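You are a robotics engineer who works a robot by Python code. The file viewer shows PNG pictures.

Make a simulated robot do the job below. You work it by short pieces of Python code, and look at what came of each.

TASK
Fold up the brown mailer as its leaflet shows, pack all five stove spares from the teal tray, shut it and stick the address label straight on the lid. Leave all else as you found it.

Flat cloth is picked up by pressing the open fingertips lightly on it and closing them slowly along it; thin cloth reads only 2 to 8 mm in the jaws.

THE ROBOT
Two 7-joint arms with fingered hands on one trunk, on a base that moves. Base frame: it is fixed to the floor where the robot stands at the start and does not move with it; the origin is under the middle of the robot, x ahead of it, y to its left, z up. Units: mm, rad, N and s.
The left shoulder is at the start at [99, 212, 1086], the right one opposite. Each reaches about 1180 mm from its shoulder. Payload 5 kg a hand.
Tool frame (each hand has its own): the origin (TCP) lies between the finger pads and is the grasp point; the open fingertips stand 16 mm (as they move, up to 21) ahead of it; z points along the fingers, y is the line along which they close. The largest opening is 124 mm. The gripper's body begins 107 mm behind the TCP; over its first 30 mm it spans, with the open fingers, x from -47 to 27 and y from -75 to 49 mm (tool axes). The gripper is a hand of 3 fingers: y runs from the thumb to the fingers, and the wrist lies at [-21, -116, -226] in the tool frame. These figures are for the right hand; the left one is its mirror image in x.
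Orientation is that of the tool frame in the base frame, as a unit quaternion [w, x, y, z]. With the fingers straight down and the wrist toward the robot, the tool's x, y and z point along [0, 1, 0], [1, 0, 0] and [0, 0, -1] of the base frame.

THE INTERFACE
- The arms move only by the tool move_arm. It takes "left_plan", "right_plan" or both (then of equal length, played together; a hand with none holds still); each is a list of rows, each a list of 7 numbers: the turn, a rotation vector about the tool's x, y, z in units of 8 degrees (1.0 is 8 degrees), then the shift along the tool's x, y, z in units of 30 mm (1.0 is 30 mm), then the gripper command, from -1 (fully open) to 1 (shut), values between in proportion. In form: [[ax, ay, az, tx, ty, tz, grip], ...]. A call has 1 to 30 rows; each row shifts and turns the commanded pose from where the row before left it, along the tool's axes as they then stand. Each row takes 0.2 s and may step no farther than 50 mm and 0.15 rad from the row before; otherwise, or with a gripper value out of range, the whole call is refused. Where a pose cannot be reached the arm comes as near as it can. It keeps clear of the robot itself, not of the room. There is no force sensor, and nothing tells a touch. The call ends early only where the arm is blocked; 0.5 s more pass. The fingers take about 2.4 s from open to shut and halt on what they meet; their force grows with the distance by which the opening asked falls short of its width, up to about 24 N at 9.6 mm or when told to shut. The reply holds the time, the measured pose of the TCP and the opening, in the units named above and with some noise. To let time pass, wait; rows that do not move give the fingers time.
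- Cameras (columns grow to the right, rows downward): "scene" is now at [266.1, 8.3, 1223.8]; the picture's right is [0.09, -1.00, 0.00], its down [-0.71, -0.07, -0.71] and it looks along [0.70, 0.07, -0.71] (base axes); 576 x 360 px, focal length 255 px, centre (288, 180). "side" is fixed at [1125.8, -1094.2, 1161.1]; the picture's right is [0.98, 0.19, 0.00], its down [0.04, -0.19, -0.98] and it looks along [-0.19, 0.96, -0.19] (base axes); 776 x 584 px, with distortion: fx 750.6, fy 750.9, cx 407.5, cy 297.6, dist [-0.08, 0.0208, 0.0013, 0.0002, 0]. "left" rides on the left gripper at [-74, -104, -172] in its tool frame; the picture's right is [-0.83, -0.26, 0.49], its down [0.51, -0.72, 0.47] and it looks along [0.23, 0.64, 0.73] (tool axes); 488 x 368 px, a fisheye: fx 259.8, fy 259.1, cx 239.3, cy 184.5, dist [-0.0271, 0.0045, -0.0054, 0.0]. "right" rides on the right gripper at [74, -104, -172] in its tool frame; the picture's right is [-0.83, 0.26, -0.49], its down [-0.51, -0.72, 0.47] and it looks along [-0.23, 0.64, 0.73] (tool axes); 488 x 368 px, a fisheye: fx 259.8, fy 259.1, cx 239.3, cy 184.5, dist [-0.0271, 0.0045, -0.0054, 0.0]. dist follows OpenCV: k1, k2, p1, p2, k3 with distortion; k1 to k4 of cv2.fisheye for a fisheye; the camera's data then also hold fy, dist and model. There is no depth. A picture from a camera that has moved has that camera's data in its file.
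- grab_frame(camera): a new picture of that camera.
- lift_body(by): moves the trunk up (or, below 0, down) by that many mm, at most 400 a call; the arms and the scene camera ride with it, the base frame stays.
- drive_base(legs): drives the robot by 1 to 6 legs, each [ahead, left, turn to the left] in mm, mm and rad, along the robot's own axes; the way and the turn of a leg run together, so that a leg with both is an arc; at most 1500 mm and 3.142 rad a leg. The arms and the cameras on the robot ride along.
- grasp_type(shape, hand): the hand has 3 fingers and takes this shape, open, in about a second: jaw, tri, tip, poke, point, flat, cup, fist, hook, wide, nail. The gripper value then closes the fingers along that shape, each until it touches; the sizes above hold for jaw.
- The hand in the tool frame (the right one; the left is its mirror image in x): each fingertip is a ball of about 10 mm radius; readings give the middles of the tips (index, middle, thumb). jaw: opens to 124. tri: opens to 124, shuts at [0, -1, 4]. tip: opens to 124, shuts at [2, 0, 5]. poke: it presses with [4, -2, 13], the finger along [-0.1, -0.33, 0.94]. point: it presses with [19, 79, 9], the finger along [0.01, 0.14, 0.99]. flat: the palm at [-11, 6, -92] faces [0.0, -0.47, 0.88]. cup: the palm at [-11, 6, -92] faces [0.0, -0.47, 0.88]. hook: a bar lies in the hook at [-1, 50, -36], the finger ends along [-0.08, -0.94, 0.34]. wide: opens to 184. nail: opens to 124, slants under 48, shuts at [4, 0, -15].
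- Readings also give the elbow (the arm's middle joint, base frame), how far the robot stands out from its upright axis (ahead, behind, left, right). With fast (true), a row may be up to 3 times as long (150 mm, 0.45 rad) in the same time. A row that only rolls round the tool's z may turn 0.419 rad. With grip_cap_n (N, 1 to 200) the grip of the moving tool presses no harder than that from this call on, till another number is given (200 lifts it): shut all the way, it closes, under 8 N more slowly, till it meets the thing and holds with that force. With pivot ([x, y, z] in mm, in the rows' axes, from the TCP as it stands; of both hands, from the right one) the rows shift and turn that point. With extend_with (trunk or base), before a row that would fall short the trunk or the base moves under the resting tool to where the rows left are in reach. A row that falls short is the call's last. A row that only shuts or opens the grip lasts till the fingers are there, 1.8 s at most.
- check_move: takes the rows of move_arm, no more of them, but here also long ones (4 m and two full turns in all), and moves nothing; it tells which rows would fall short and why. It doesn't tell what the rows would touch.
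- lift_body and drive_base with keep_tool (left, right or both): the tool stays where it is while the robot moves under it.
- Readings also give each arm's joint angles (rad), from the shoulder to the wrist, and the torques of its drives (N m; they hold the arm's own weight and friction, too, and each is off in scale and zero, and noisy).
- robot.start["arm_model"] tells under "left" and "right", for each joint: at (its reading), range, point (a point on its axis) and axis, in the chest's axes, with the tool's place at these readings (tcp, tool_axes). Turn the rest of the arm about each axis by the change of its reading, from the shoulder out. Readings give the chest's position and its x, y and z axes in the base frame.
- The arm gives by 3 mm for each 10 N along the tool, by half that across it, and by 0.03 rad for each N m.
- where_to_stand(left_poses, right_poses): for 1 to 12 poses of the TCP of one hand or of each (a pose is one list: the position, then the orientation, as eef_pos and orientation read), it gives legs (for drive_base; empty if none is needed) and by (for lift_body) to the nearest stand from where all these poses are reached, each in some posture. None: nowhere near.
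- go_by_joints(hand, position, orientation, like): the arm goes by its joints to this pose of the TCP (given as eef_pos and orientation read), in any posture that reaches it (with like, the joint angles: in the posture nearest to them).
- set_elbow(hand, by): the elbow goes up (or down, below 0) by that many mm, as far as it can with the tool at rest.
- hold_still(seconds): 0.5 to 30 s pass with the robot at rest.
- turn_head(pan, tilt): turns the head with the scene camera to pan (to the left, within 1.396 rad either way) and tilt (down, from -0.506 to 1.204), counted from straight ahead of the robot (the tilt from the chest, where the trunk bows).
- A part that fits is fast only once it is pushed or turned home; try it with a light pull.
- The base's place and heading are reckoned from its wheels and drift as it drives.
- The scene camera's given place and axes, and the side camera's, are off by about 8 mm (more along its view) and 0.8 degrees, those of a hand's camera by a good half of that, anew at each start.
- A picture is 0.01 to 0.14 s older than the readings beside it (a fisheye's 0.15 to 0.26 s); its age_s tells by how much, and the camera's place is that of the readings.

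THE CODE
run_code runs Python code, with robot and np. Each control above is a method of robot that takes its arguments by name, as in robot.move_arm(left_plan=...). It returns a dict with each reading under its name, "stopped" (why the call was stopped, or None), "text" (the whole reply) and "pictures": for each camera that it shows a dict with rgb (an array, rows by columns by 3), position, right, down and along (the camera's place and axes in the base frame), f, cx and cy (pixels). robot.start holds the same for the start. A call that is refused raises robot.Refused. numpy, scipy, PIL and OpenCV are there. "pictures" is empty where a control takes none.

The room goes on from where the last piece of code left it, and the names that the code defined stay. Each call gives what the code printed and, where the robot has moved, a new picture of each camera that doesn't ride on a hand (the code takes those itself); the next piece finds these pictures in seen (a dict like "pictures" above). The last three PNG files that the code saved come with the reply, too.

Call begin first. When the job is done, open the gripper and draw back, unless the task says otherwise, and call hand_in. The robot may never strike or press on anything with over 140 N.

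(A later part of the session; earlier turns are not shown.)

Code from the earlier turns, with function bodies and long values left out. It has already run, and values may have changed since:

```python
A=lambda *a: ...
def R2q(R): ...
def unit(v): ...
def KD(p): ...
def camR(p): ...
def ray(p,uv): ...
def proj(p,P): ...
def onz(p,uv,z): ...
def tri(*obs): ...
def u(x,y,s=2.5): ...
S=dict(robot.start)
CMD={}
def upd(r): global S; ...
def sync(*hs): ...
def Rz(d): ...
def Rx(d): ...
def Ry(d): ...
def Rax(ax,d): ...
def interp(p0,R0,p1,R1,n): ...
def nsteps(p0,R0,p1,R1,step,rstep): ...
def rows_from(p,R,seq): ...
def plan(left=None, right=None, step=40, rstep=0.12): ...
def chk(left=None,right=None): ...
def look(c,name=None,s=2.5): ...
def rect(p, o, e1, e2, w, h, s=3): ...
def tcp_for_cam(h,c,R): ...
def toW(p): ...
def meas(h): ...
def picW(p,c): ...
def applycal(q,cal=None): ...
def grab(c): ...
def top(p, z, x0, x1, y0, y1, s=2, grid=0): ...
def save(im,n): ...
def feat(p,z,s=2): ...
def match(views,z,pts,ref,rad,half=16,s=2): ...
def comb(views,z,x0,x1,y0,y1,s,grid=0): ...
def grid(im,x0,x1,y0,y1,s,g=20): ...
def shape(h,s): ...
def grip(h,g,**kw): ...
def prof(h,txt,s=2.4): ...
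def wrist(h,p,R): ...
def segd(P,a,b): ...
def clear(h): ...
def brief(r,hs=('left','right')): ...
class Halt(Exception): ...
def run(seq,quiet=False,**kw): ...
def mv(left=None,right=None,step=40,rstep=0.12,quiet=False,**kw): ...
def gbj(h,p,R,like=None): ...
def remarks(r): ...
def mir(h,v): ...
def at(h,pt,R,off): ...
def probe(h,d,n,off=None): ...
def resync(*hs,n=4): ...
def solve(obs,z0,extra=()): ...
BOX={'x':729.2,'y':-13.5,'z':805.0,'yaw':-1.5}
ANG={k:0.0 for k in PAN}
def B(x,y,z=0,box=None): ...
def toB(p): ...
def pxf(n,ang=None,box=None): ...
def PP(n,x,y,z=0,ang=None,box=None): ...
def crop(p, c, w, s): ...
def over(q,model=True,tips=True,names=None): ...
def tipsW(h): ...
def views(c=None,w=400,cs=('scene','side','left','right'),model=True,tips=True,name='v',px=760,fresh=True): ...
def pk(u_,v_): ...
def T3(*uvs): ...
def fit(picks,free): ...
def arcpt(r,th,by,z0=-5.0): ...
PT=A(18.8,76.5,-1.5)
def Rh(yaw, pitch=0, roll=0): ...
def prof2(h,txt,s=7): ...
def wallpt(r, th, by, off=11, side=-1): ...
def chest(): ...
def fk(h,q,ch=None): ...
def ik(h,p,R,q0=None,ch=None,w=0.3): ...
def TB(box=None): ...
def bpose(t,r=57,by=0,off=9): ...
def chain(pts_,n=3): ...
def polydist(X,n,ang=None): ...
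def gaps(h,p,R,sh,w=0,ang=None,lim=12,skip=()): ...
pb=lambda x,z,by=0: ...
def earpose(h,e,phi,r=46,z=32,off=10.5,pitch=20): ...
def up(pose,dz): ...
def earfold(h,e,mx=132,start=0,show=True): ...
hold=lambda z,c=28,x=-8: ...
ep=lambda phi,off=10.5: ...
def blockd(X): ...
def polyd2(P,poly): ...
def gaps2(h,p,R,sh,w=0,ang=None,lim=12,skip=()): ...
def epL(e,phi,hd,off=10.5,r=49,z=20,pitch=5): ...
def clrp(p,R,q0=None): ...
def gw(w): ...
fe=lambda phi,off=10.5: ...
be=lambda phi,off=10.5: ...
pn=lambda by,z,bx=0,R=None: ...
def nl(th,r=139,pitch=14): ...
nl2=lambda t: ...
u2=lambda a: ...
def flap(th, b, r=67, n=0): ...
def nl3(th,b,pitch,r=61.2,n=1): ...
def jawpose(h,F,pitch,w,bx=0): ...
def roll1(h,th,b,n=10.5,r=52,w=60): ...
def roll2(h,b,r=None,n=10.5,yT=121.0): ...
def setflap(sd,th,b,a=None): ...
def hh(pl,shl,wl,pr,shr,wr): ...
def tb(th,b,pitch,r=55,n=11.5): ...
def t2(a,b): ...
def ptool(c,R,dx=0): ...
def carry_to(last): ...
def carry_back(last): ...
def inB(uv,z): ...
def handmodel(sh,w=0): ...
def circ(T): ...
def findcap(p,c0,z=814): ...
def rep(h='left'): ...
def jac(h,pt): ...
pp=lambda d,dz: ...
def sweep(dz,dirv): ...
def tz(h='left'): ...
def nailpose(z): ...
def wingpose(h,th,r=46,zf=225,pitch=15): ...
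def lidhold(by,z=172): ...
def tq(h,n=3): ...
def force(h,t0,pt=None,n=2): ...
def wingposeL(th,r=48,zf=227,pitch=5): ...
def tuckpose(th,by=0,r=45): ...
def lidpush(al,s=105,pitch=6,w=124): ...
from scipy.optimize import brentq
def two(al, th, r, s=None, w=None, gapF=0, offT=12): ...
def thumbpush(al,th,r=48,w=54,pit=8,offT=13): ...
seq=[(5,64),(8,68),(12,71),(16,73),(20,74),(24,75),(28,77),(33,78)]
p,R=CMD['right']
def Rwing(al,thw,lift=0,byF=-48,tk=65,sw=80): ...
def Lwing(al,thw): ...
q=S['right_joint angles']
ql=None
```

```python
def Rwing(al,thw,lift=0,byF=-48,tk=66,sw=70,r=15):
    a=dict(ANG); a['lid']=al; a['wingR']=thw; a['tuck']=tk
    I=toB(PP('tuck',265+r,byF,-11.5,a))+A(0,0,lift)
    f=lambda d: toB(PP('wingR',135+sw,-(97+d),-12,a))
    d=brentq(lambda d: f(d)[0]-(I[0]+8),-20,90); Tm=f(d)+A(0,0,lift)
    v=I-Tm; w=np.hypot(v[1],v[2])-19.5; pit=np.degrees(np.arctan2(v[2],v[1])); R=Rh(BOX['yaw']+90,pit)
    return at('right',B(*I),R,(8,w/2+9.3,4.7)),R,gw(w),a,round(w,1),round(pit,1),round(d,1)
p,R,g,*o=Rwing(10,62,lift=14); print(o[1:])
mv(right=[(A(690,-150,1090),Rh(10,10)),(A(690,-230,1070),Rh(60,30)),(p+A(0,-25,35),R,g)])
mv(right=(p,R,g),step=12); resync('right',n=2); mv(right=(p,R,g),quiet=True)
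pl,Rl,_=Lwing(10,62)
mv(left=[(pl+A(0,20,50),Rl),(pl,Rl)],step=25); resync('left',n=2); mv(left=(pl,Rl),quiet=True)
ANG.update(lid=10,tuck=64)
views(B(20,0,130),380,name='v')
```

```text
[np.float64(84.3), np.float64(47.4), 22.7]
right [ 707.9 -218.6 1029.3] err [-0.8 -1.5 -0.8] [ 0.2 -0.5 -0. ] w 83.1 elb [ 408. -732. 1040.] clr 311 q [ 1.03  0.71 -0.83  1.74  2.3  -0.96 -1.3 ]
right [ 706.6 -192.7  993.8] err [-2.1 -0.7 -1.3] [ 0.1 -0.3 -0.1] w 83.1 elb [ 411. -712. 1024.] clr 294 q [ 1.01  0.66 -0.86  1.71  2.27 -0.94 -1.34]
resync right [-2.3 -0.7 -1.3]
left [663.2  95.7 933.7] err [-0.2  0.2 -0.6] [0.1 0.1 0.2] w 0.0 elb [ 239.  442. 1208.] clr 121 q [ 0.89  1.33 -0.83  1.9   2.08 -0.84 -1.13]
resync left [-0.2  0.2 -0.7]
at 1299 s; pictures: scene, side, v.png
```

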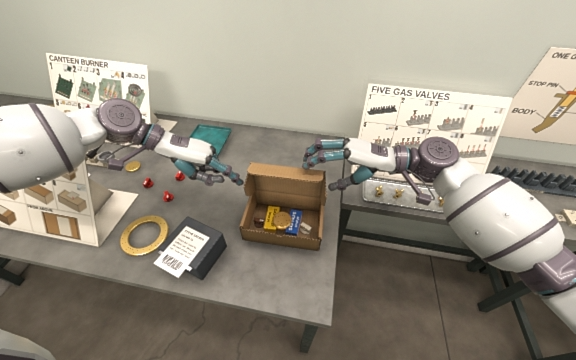

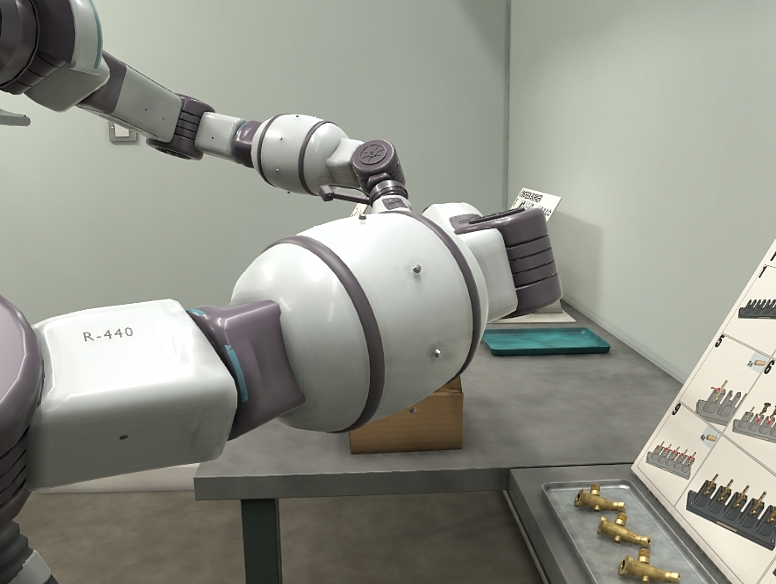

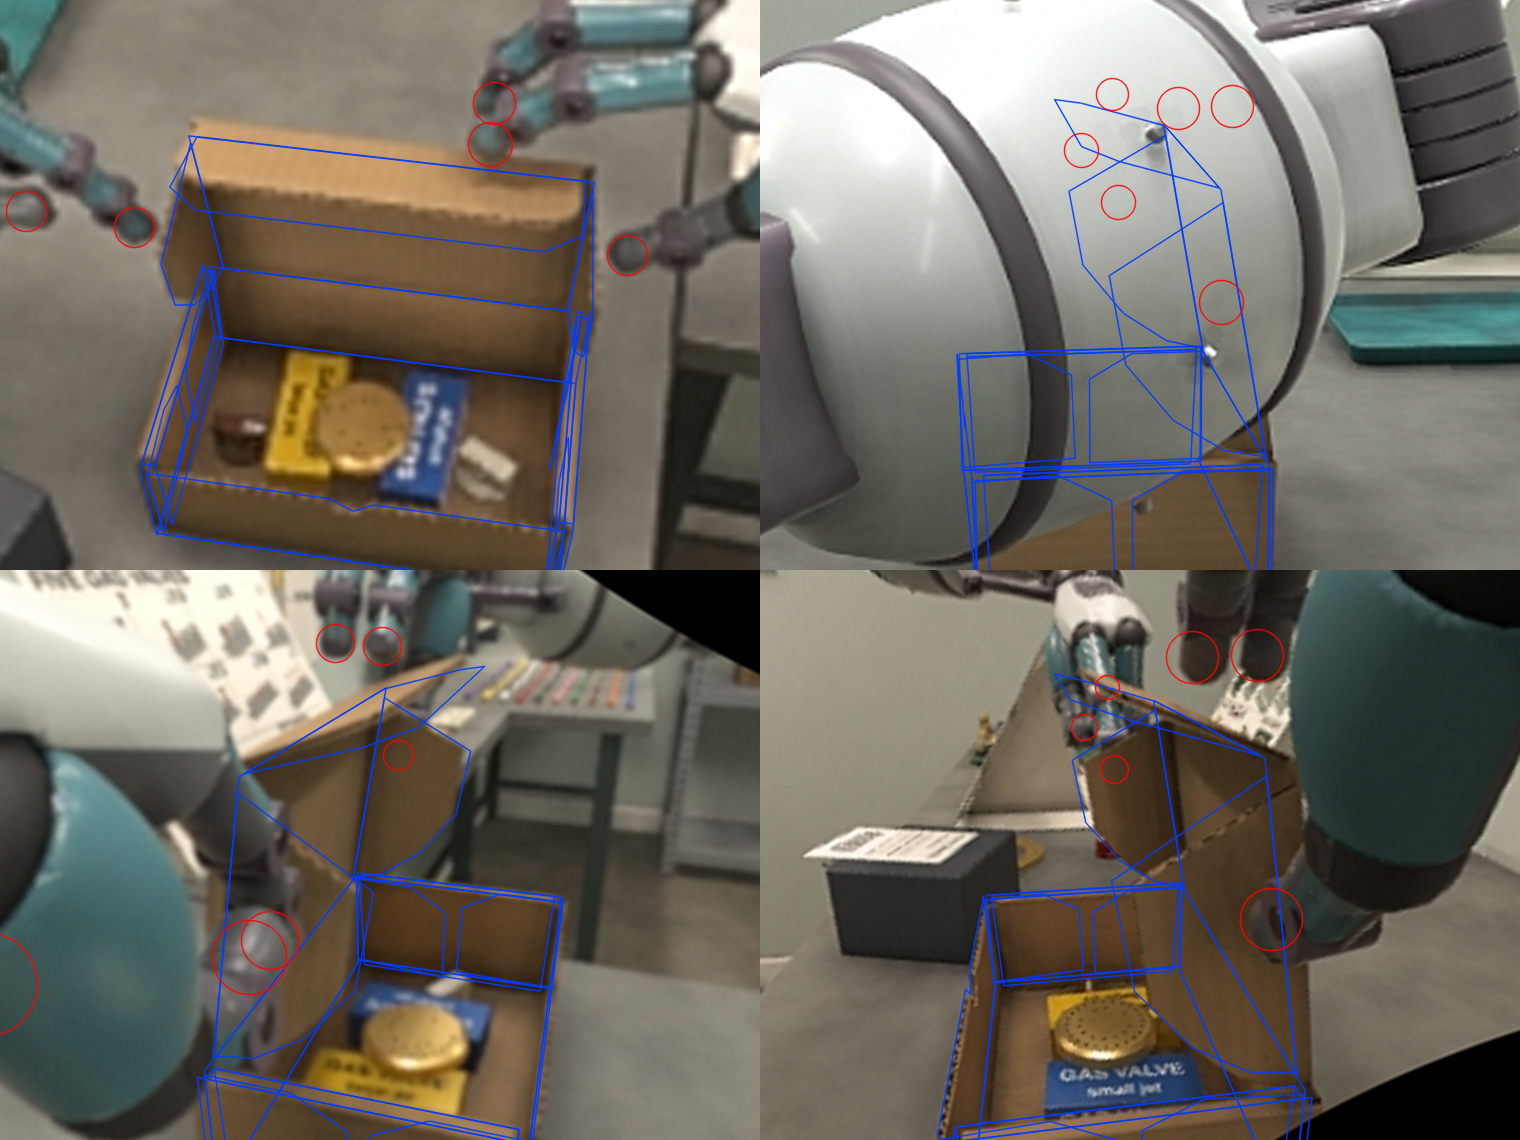

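```python
def both(seq,**kw):
    return mv(left=[Lwing(a,t)[:2] for a,t,l in seq],right=[Rwing(a,t,lift=l)[:3] for a,t,l in seq],**kw)
both([(4.5,62,12),(4.5,62,0),(8,62,-1),(12,62,-1),(16,62,-1),(20,64,-1)],step=5,rstep=0.05)
ANG.update(lid=20,tuck=66)
views(B(20,0,120),340,name='v0',cs=('left','right'))
both([(20,75,-1),(20,85,-1),(20,93,-1),(20,100,-1)],step=4,rstep=0.05); upd(robot.hold_still(seconds=0.5))
ANG.update(wingL=100,wingR=100)
views(B(20,0,120),340,name='v')
```

```text
left [648.7  92.  924.4] err [-0.5 -0.9 -0.4] [ 0.1  0.1 -0.4] w 0.0 elb [ 230.  448. 1214.] clr 122 q [ 0.88  1.35 -0.86  1.92  2.1  -0.8  -1.15]
right [ 686.3 -197.4  972.1] err [ 1.5 -0.1  1.1] [-0.   0.4 -0. ] w 90.1 elb [ 397. -720. 1024.] clr 303 q [ 0.98  0.69 -0.88  1.74  2.25 -0.92 -1.34]
left [641.   66.2 921.2] err [ 0.2 -1.2  0.4] [ 0.1  0.1 -0.4] w 119.3 elb [ 234.  440. 1210.] clr 142 q [ 0.88  1.34 -0.87  1.97  2.04 -0.77 -1.09]
right [ 685.6 -188.5  971.2] err [ 1.8 -0.6  0.7] [ 0.3  0.5 -0. ] w 72.4 elb [ 380. -699.  990.] clr 287 q [ 0.89  0.63 -0.79  1.7   2.36 -0.96 -1.46]
at 1306 s; pictures: scene, side, v0.png, v.png
```

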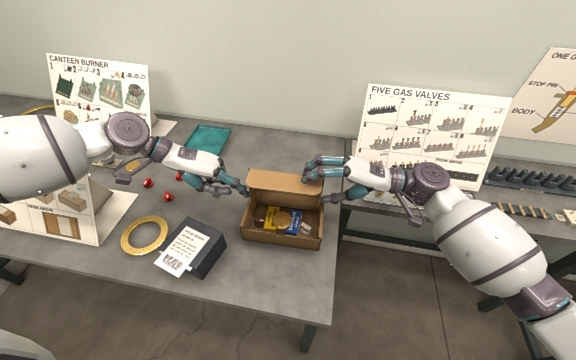

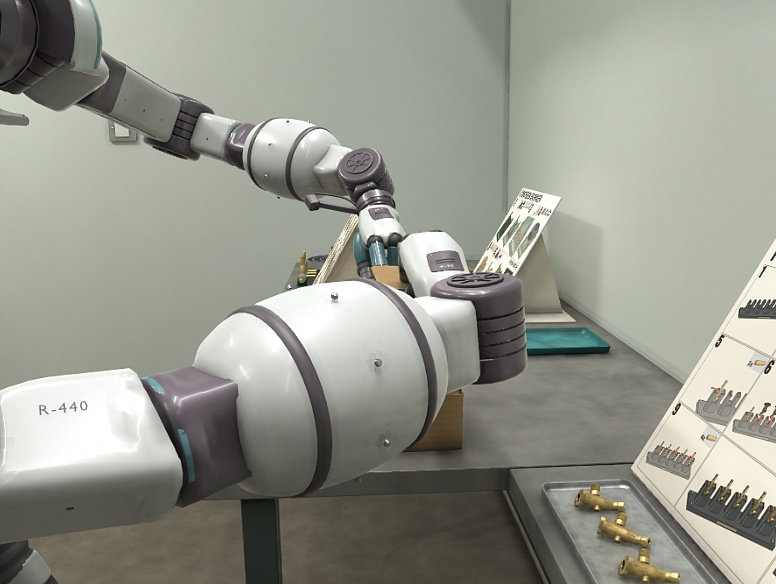

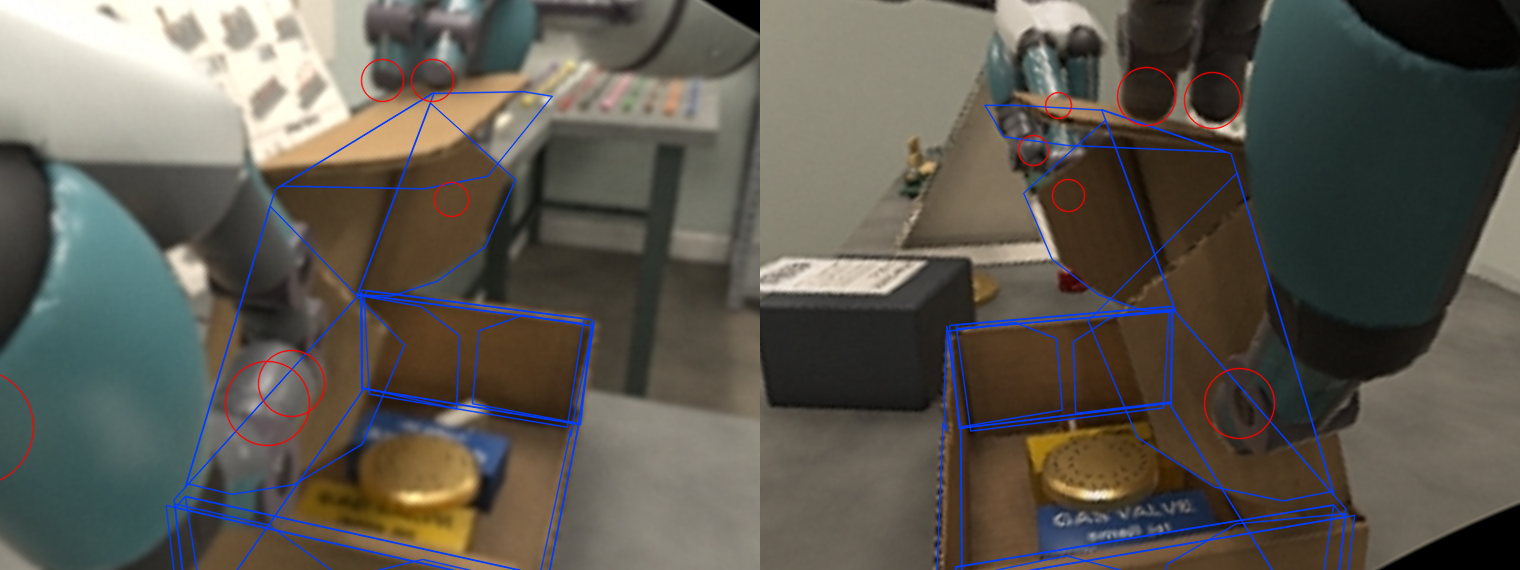

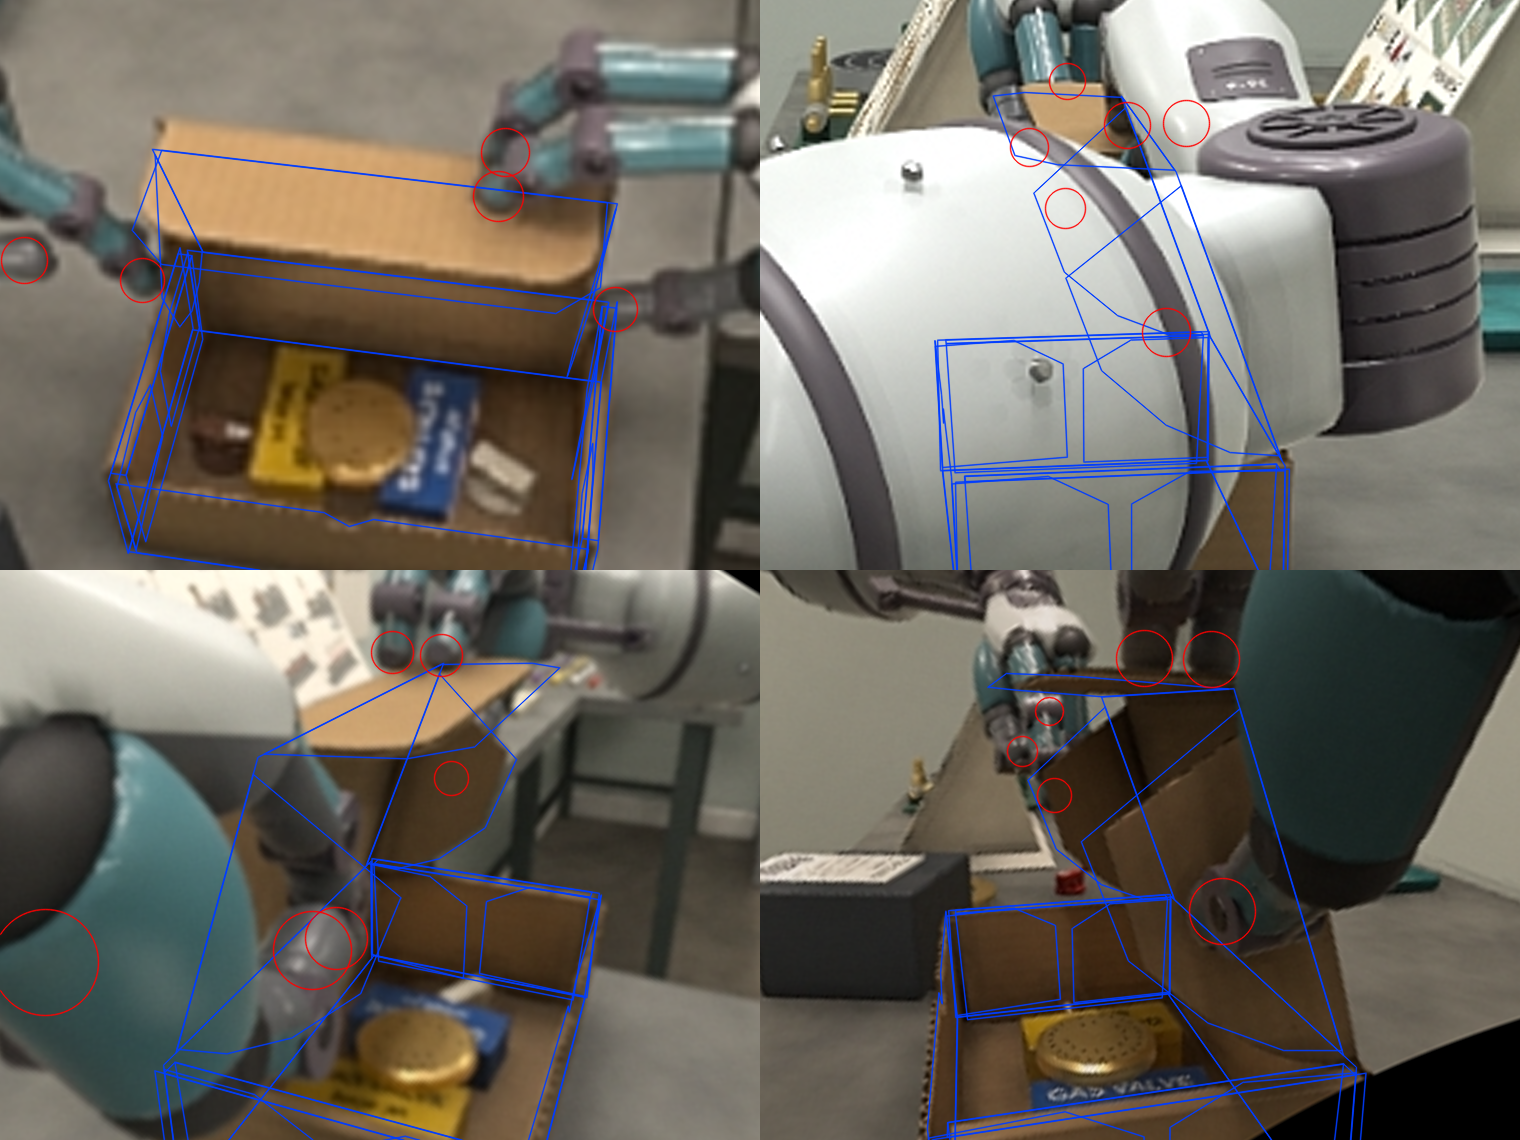

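```python
def both(seq,**kw):
    return mv(left=[Lwing(a-lag,t)[:2] for a,t,l,lag in seq],right=[Rwing(a,t,lift=l)[:3] for a,t,l,lag in seq],**kw)
both([(22,100,-2,2),(25,101,-3,3),(28,101,-3,3),(31,101,-3,3),(34,101,-3,3),(37,101,-3,3)],step=4,rstep=0.05)
ANG.update(lid=35)
views(B(20,0,110),340,name='v')
```

```text
left [626.4  63.8 902.1] err [-0.2 -1.4  0.5] [ 0.1  0.1 -0.4] w 119.3 elb [ 229.  442. 1210.] clr 143 q [ 0.84  1.35 -0.88  1.99  2.04 -0.73 -1.11]
right [ 647.1 -190.2  943.3] err [ 0.1 -1.3  3.9] [ 0.6 -0.2  0.1] w 84.3 elb [ 333. -696.  961.] clr 294 q [ 0.76  0.62 -0.74  1.7   2.45 -1.   -1.62]
at 1310 s; pictures: scene, side, v.png
```

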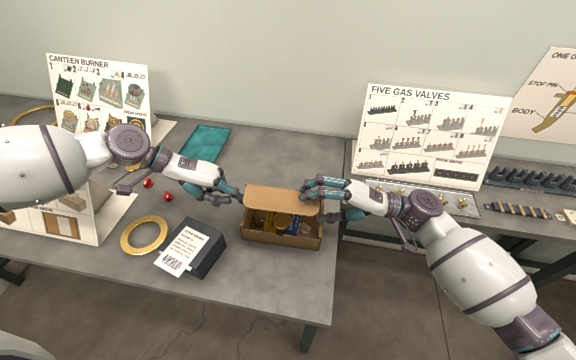

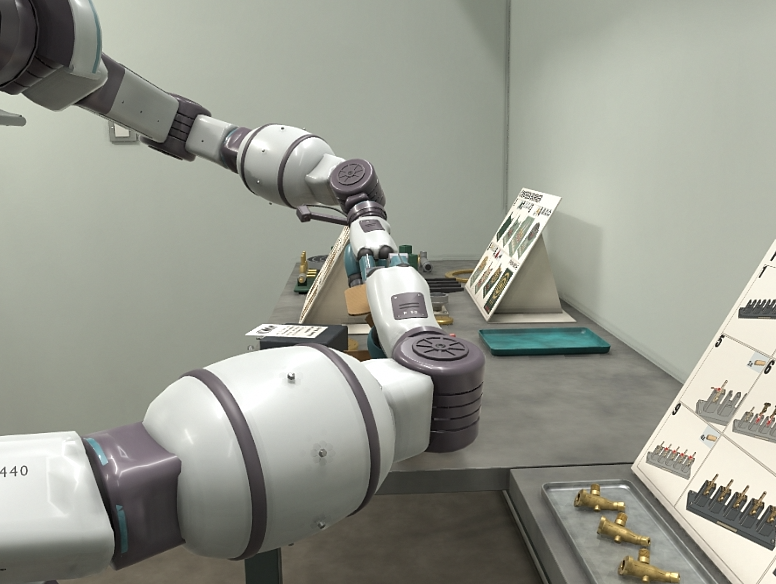

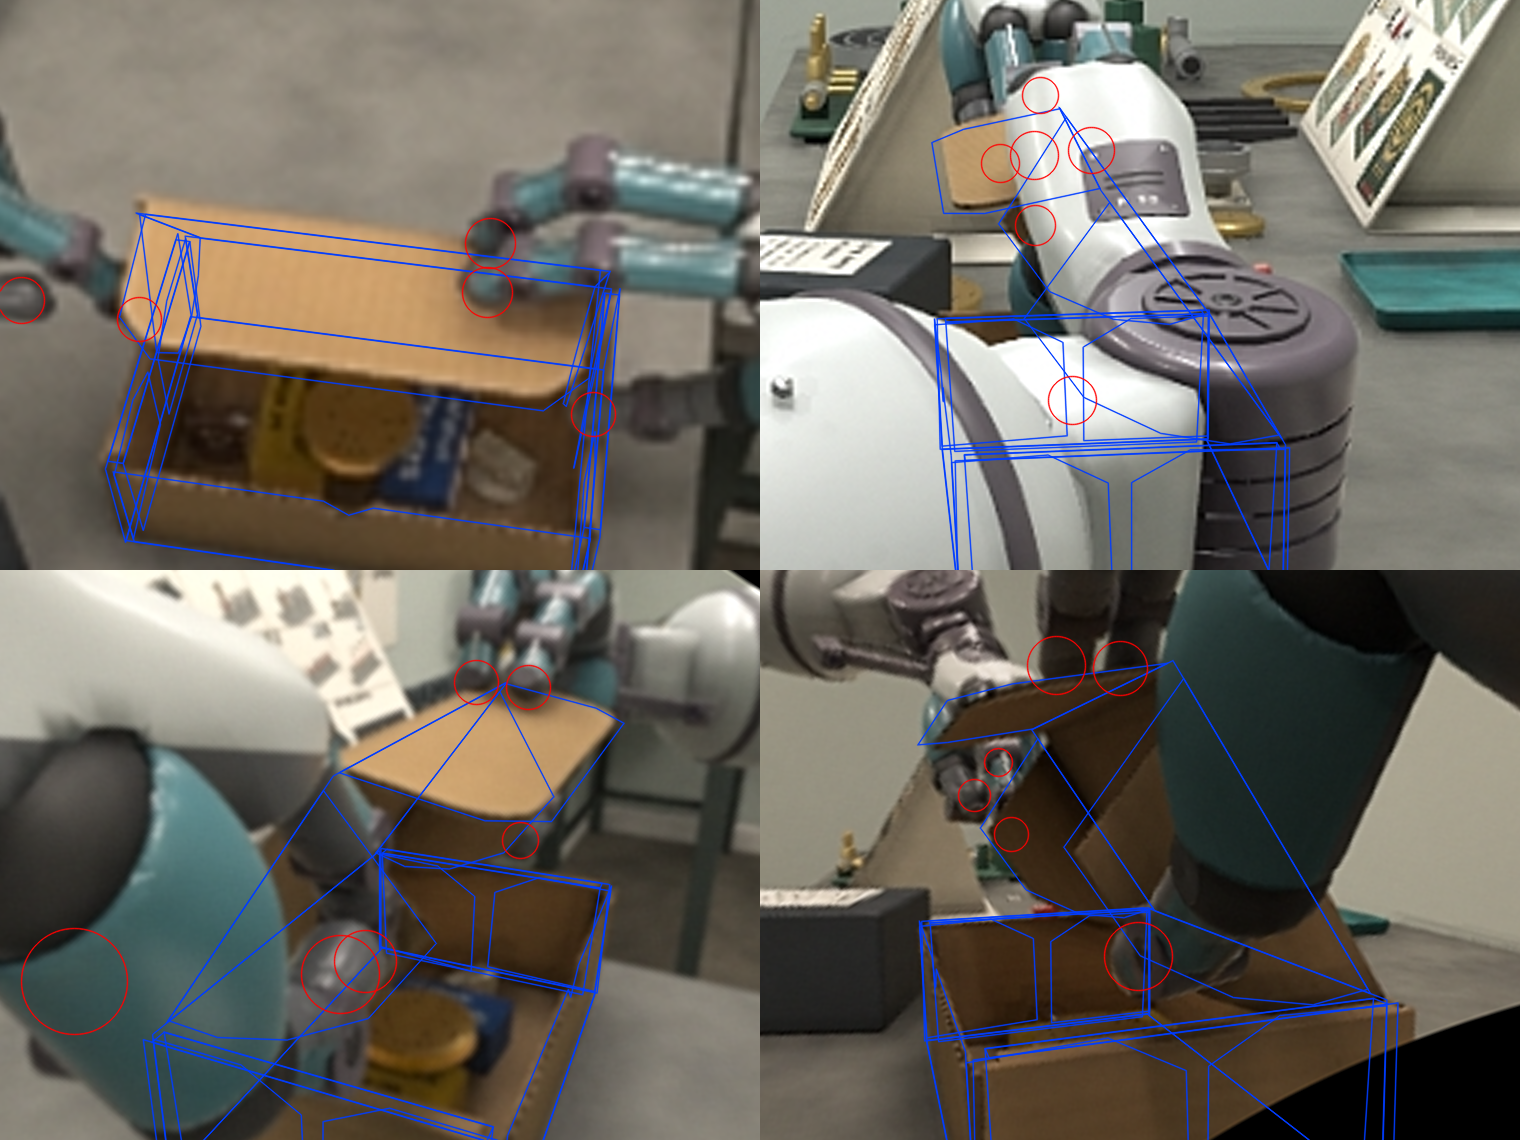

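```python
def Rtop(al,r=14,tk=66,pit=27,w=100,lift=0,byF=-48):
    a=dict(ANG); a['lid']=al; a['tuck']=tk; R=Rh(BOX['yaw']+90,pit)
    return at('right',PP('tuck',265+r,byF,-12.5,a)+A(0,0,lift),R,(8,w/2+9.3,4.7)),R,gw(w),a
print([toB(t).round(1) for t in tipsW('right')],toB(PP('tuck',265+20,-48,-12.5,dict(ANG,lid=33))))
mv(left=Lwing(34,60)[:2],step=8,quiet=True)
mv(right=Rtop(33.5,r=20,lift=-1)[:3],step=5,rstep=0.04)
mv(right=[Rtop(a,r=r,lift=-1)[:3] for a,r in ((36,19),(39,17),(42,16),(45,15))],step=4)
ANG.update(lid=45,wingL=88,wingR=88)
views(B(10,0,100),340,name='v')
```

```text
[array([-30.2, -50.3, 180.1]), array([ -6.5, -48.6, 181. ]), array([ -19.7, -100.7,   88.9])] [-25.512 -48.    186.245]
right [ 651.4 -213.3  969. ] err [-0.   1.2  2.3] [0.2 0.2 0.2] w 104.4 elb [ 420. -760. 1087.] clr 341 q [ 1.15  0.8  -1.06  1.92  1.95 -0.88 -1.  ]
right [ 635.4 -215.7  950.6] err [0.7 0.6 3.1] [0.3 0.2 0.2] w 97.6 elb [ 403. -767. 1077.] clr 346 q [ 1.11  0.82 -1.06  1.95  1.93 -0.86 -1.01]
at 1317 s; pictures: scene, side, v.png
```

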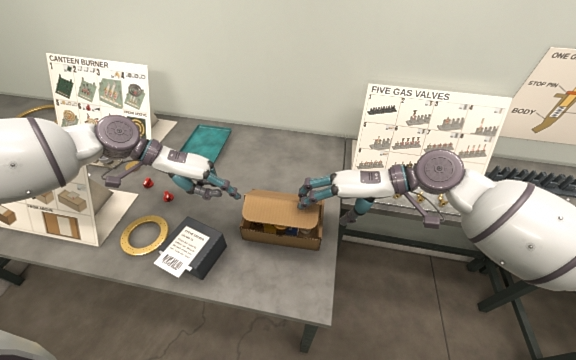

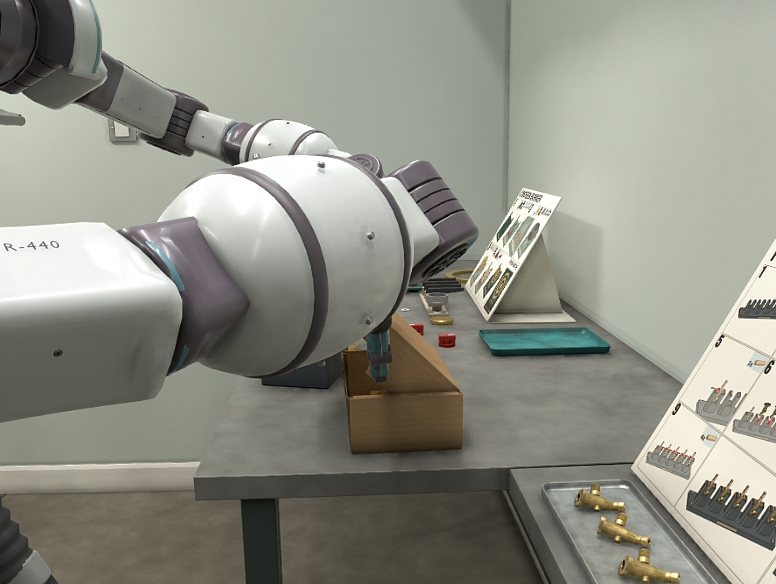

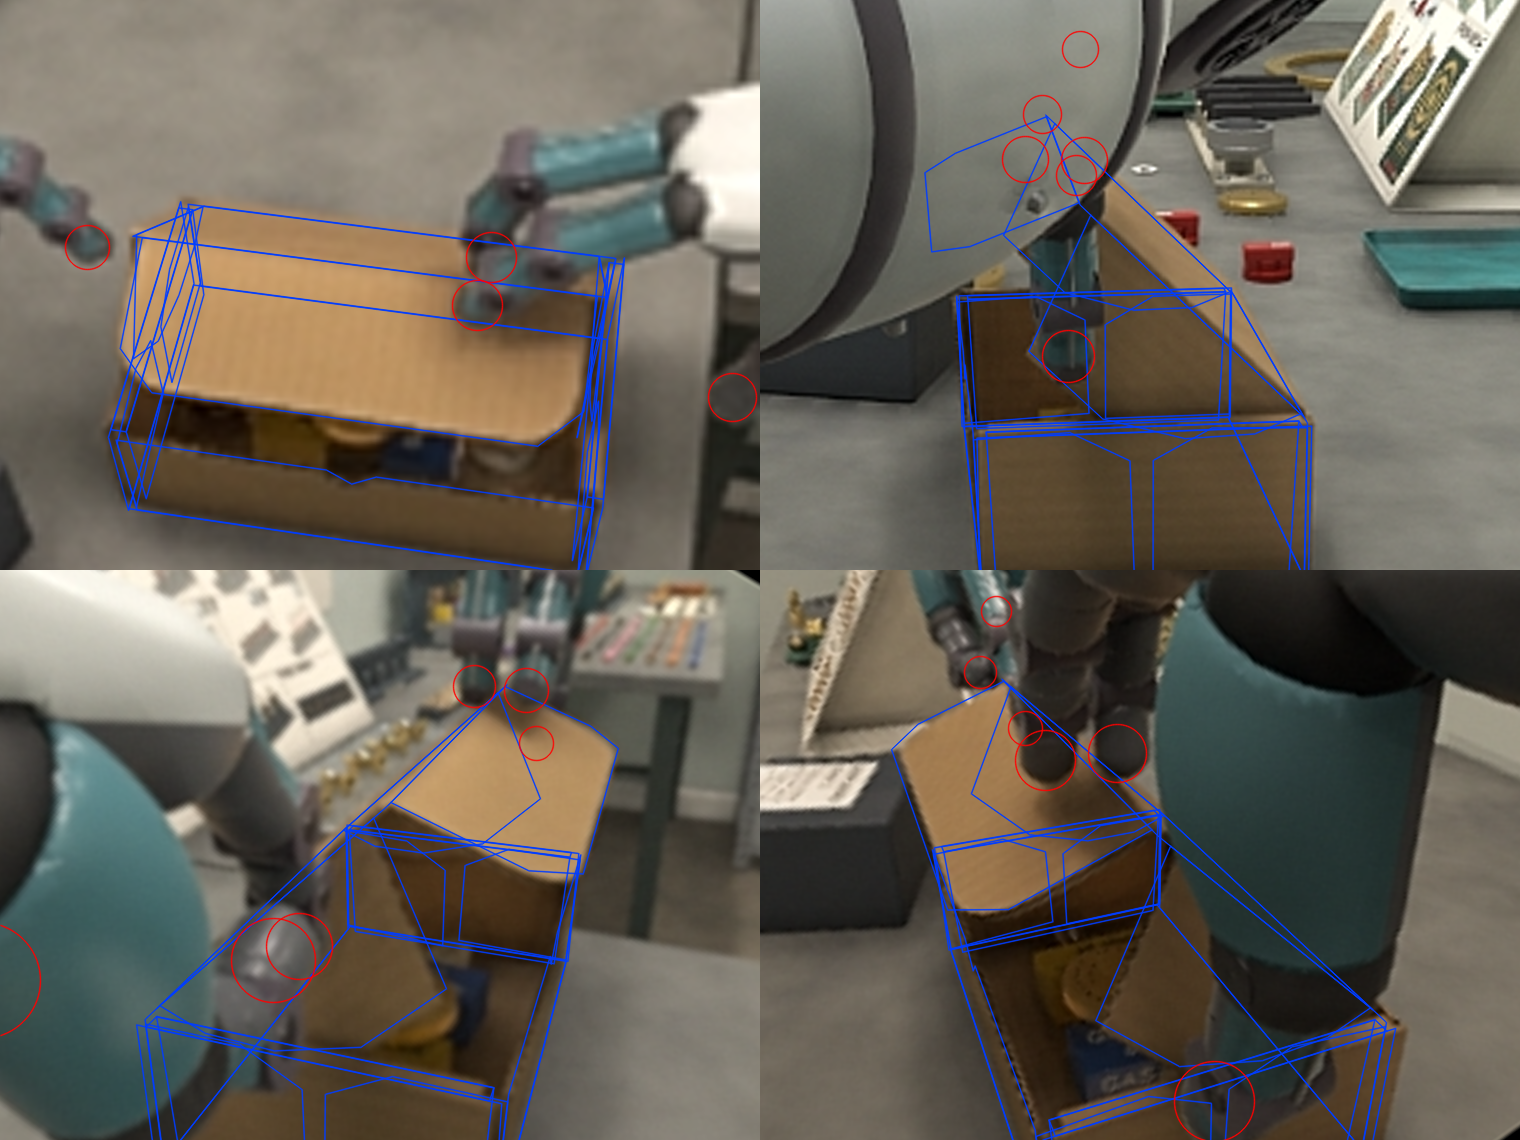

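```python
mv(right=[Rtop(a,r=r,lift=-1,pit=pit)[:3] for a,r,pit in ((48,14,26),(52,13,25),(56,12,24),(60,12,23),(64,12,22))],step=4)
ANG.update(lid=62)
views(B(0,0,90),340,name='v0',cs=('left','right'))
mv(right=[Rtop(a,r=12,lift=l,pit=22)[:3] for a,l in ((58,0),(52,1),(46,3),(40,6),(34,12),(30,30))],step=6)
ANG.update(lid=42)
views(B(0,0,100),340,name='v')
```

```text
right [ 612.5 -220.6  915.2] err [ 1.2 -0.2  2.2] [ 0.5  0.2 -0. ] w 99.1 elb [ 399. -776. 1081.] clr 351 q [ 1.12  0.84 -1.13  1.99  1.81 -0.83 -0.94]
right [ 667.3 -214.7 1007.9] err [ 0.4  0.1 -1. ] [ 0.3  0.4 -0. ] w 98.6 elb [ 444. -755. 1117.] clr 346 q [ 1.27  0.78 -1.07  1.93  1.88 -0.95 -0.85]
at 1325 s; pictures: scene, side, v0.png, v.png
```

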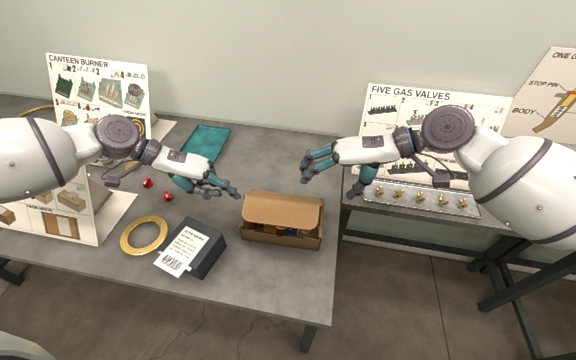

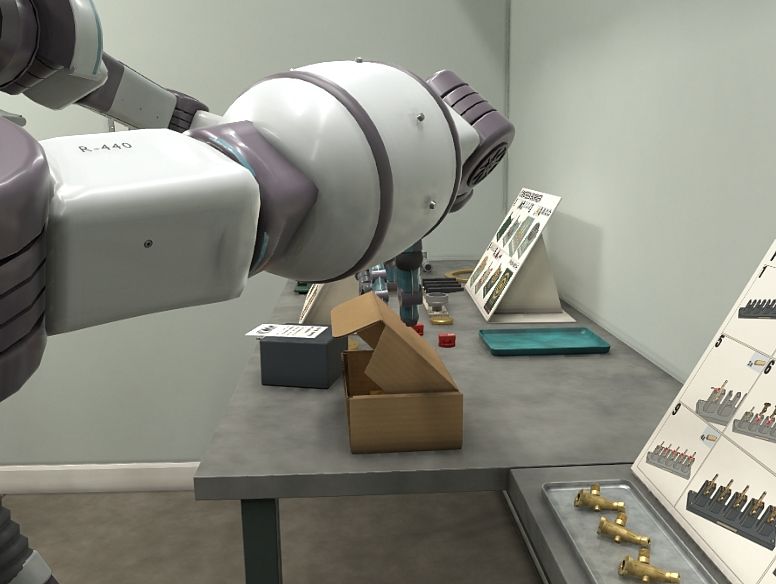

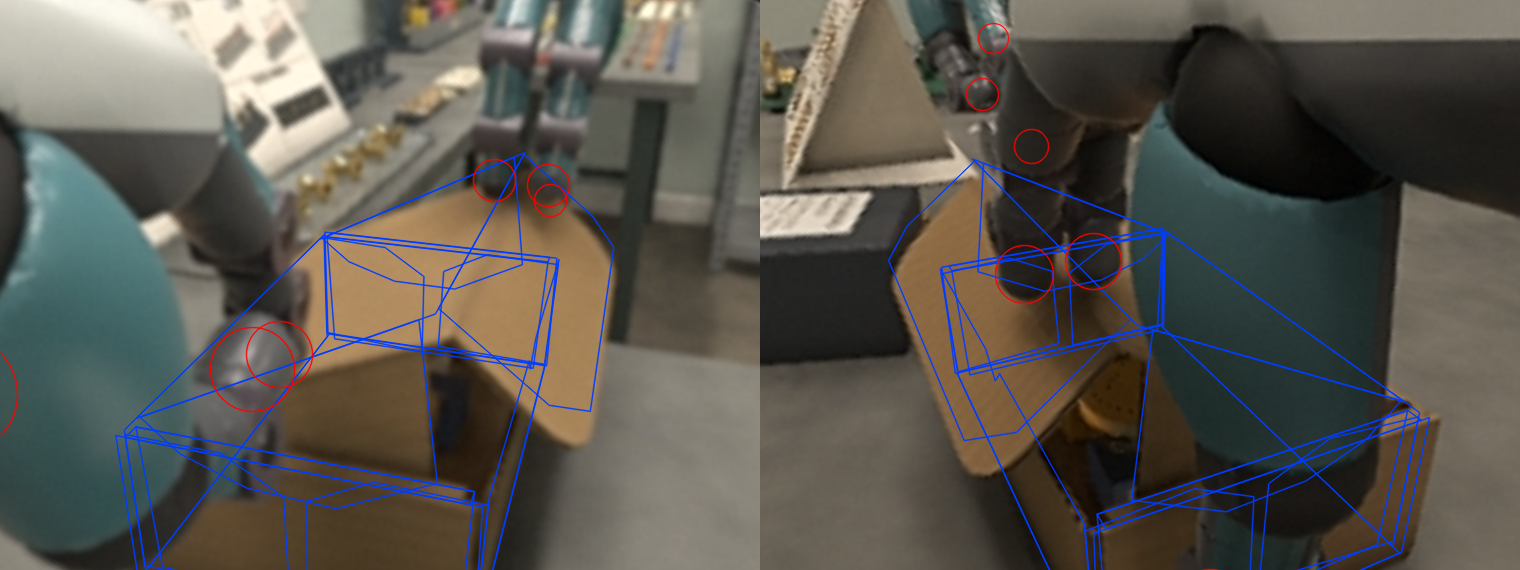

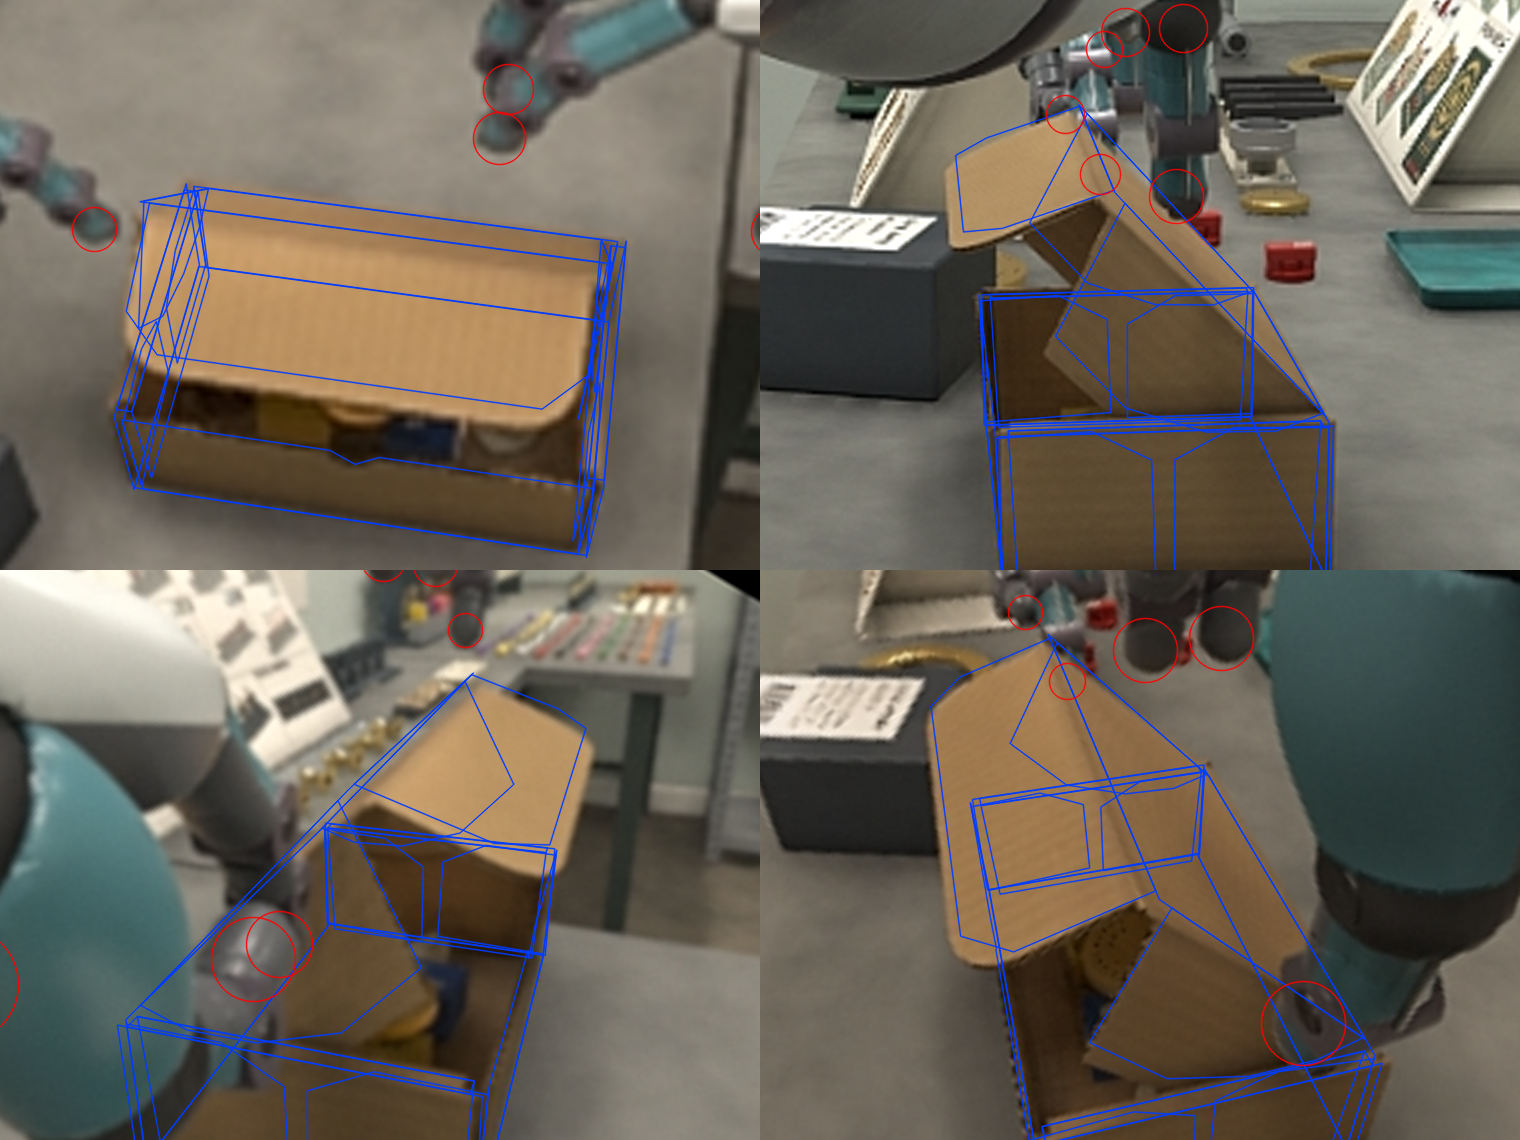

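```python
ANG.update(lid=45,tuck=66)
Rs=Rh(BOX['yaw']-104,14); ps=at('left',B(81,0,53),Rs,PT)
print(gaps2('left',ps,Rs,'point',0,lim=25),clrp(ps,Rs),wrist('left',ps,Rs).round(0))
path=[(45,66,46,100),(47,76,45,100),(49,86,44,100),(51,96,42,100),(53,104,40,100),(57,106,38,100),(61,106,36,100),(66,105,34,100)]
q=None
for x in path:
    p,R,g,a,w,pit,s=two(*x); print(x,toB(p).round(0),w,pit,toB(PP('tuck',328,0,0,a)).round(0),gaps2('right',p,R,'jaw',w,a,lim=8),hh((ps,Rs),'point',0,(p,R),'jaw',w))
r=chk(left=[(A(700,110,960),Rh(-90,14)),(ps+A(25,0,60),Rs),(ps,Rs)])
```

```text
{'index/back': 4, 'index/lid': 5, 'thumb/back': 12, 'thumb/lid': 12, 'thumb/beL': 24, 'thumb/wingL': 23, 'thumb/outL': 24} (141, np.float64(0.0), array([ 1.16,  0.82, -1.03,  1.43,  1.98, -1.23, -1.43])) [ 814.  131. 1029.]
(45, 66, 46, 100) [-33.   1. 155.] 58.6 -4.8 [-84.  -0. 137.] {'index/lid': 4, 'middle/lid': 4, 'thumb/tuck': 4} 66
(47, 76, 45, 100) [-35.   1. 148.] 55.9 2.8 [-81.  -0. 122.] {'index/lid': 4, 'middle/lid': 4, 'thumb/tuck': 4} 69
(49, 86, 44, 100) [-36.   1. 141.] 52.6 10.4 [-76.  -0. 109.] {'index/lid': 4, 'middle/lid': 4, 'thumb/tuck': 3} 71
(51, 96, 42, 100) [-36.   1. 135.] 48.2 17.3 [-68.  -0.  97.] {'index/lid': 4, 'middle/lid': 4, 'thumb/tuck': 3} 73
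(53, 104, 40, 100) [-36.   1. 130.] 44.1 22.8 [-61.  -0.  88.] {'index/lid': 4, 'middle/lid': 4, 'thumb/tuck': 3} 74
(57, 106, 38, 100) [-39.   1. 123.] 42.0 26.7 [-60.  -0.  79.] {'index/lid': 4, 'middle/lid': 4, 'thumb/tuck': 3} 77
(61, 106, 36, 100) [-42.   1. 117.] 40.7 29.3 [-61.  -0.  70.] {'index/lid': 4, 'middle/lid': 4, 'thumb/tuck': 3} 79
(66, 105, 34, 100) [-46.   1. 108.] 39.7 32.3 [-62.  -0.  59.] {'index/lid': 4, 'middle/lid': 4, 'thumb/tuck': 3} 82
every row is in reach
left fingertips at the last pose, as now bent (base frame): [[1006.0, -138.0, 856.0], [1032.0, -36.0, 902.0], [999.0, -91.0, 879.0]]
at 1325 s; pictures: scene, side
```

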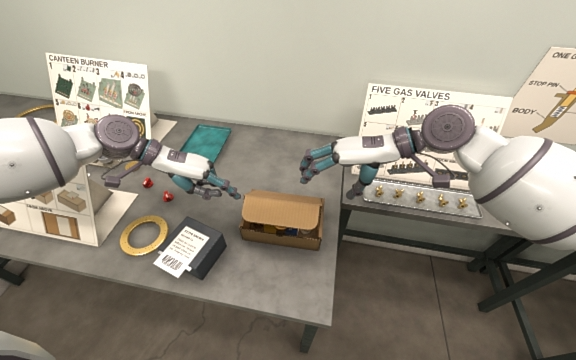

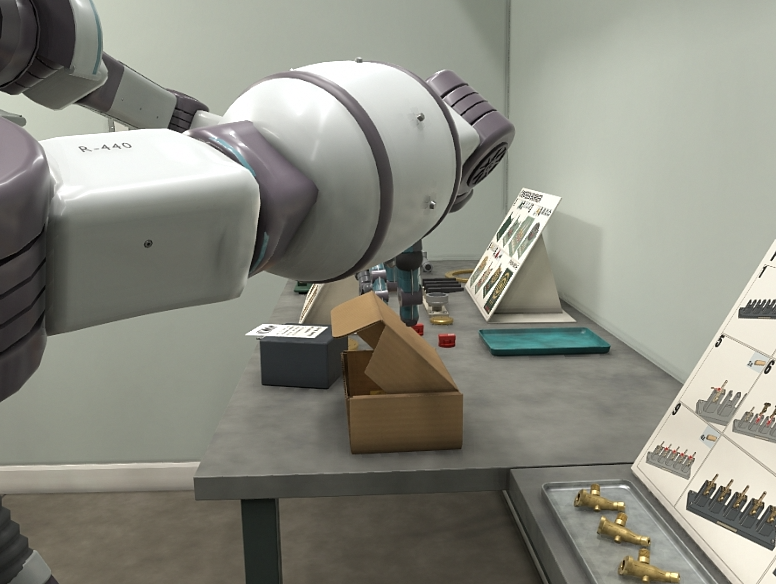

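```python
mv(left=[(A(690,70,965),Rh(-85,12)),(ps+A(25,10,60),Rs)],step=30)
mv(left=[(ps+A(8,0,0),Rs)],step=15); resync('left',n=2); mv(left=(ps,Rs),step=4,quiet=True)
p,R,g,a=thumbpush(45,66,r=46,w=58,pit=8,offT=26)
mv(right=[(A(650,-170,1040),Rh(55,15),g),(p+A(0,0,45),R,g)]); resync('right',n=2)
mv(right=(p,R,g),step=12)
views(B(0,0,100),340,name='v')
```

```text
left [794.  -22.8 897.7] err [-0.5 -1.  -0.3] [ 0.1  0.2 -0.1] w 119.3 elb [ 429.  304. 1101.] clr 141 q [ 1.21  0.79 -0.94  1.41  1.96 -1.34 -1.36]
left [776.6 -34.8 837.9] err [-0.9 -2.9 -0.1] [ 0.2 -0.  -0.2] w 119.3 elb [ 417.  299. 1080.] clr 146 q [ 1.13  0.78 -0.95  1.4   1.93 -1.28 -1.42]
resync left [-0.9 -2.7  0. ]
right [ 621.1 -114.5 1026.4] err [ 0.3 -0.3 -0. ] [0.2 0.1 0. ] w 57.8 elb [ 528. -552. 1046.] clr 424 q [ 1.28  0.3  -1.23  2.28  0.3  -1.96  1.3 ]
resync right [ 0.2  0.1 -0. ]
right [ 620.4 -113.5  981.5] err [-0.4  0.6  0.1] [-0.1  0.3  0.2] w 57.8 elb [ 508. -561. 1031.] clr 406 q [ 1.23  0.33 -1.29  2.26  0.23 -1.89  1.31]
at 1336 s; pictures: scene, side, v.png
```

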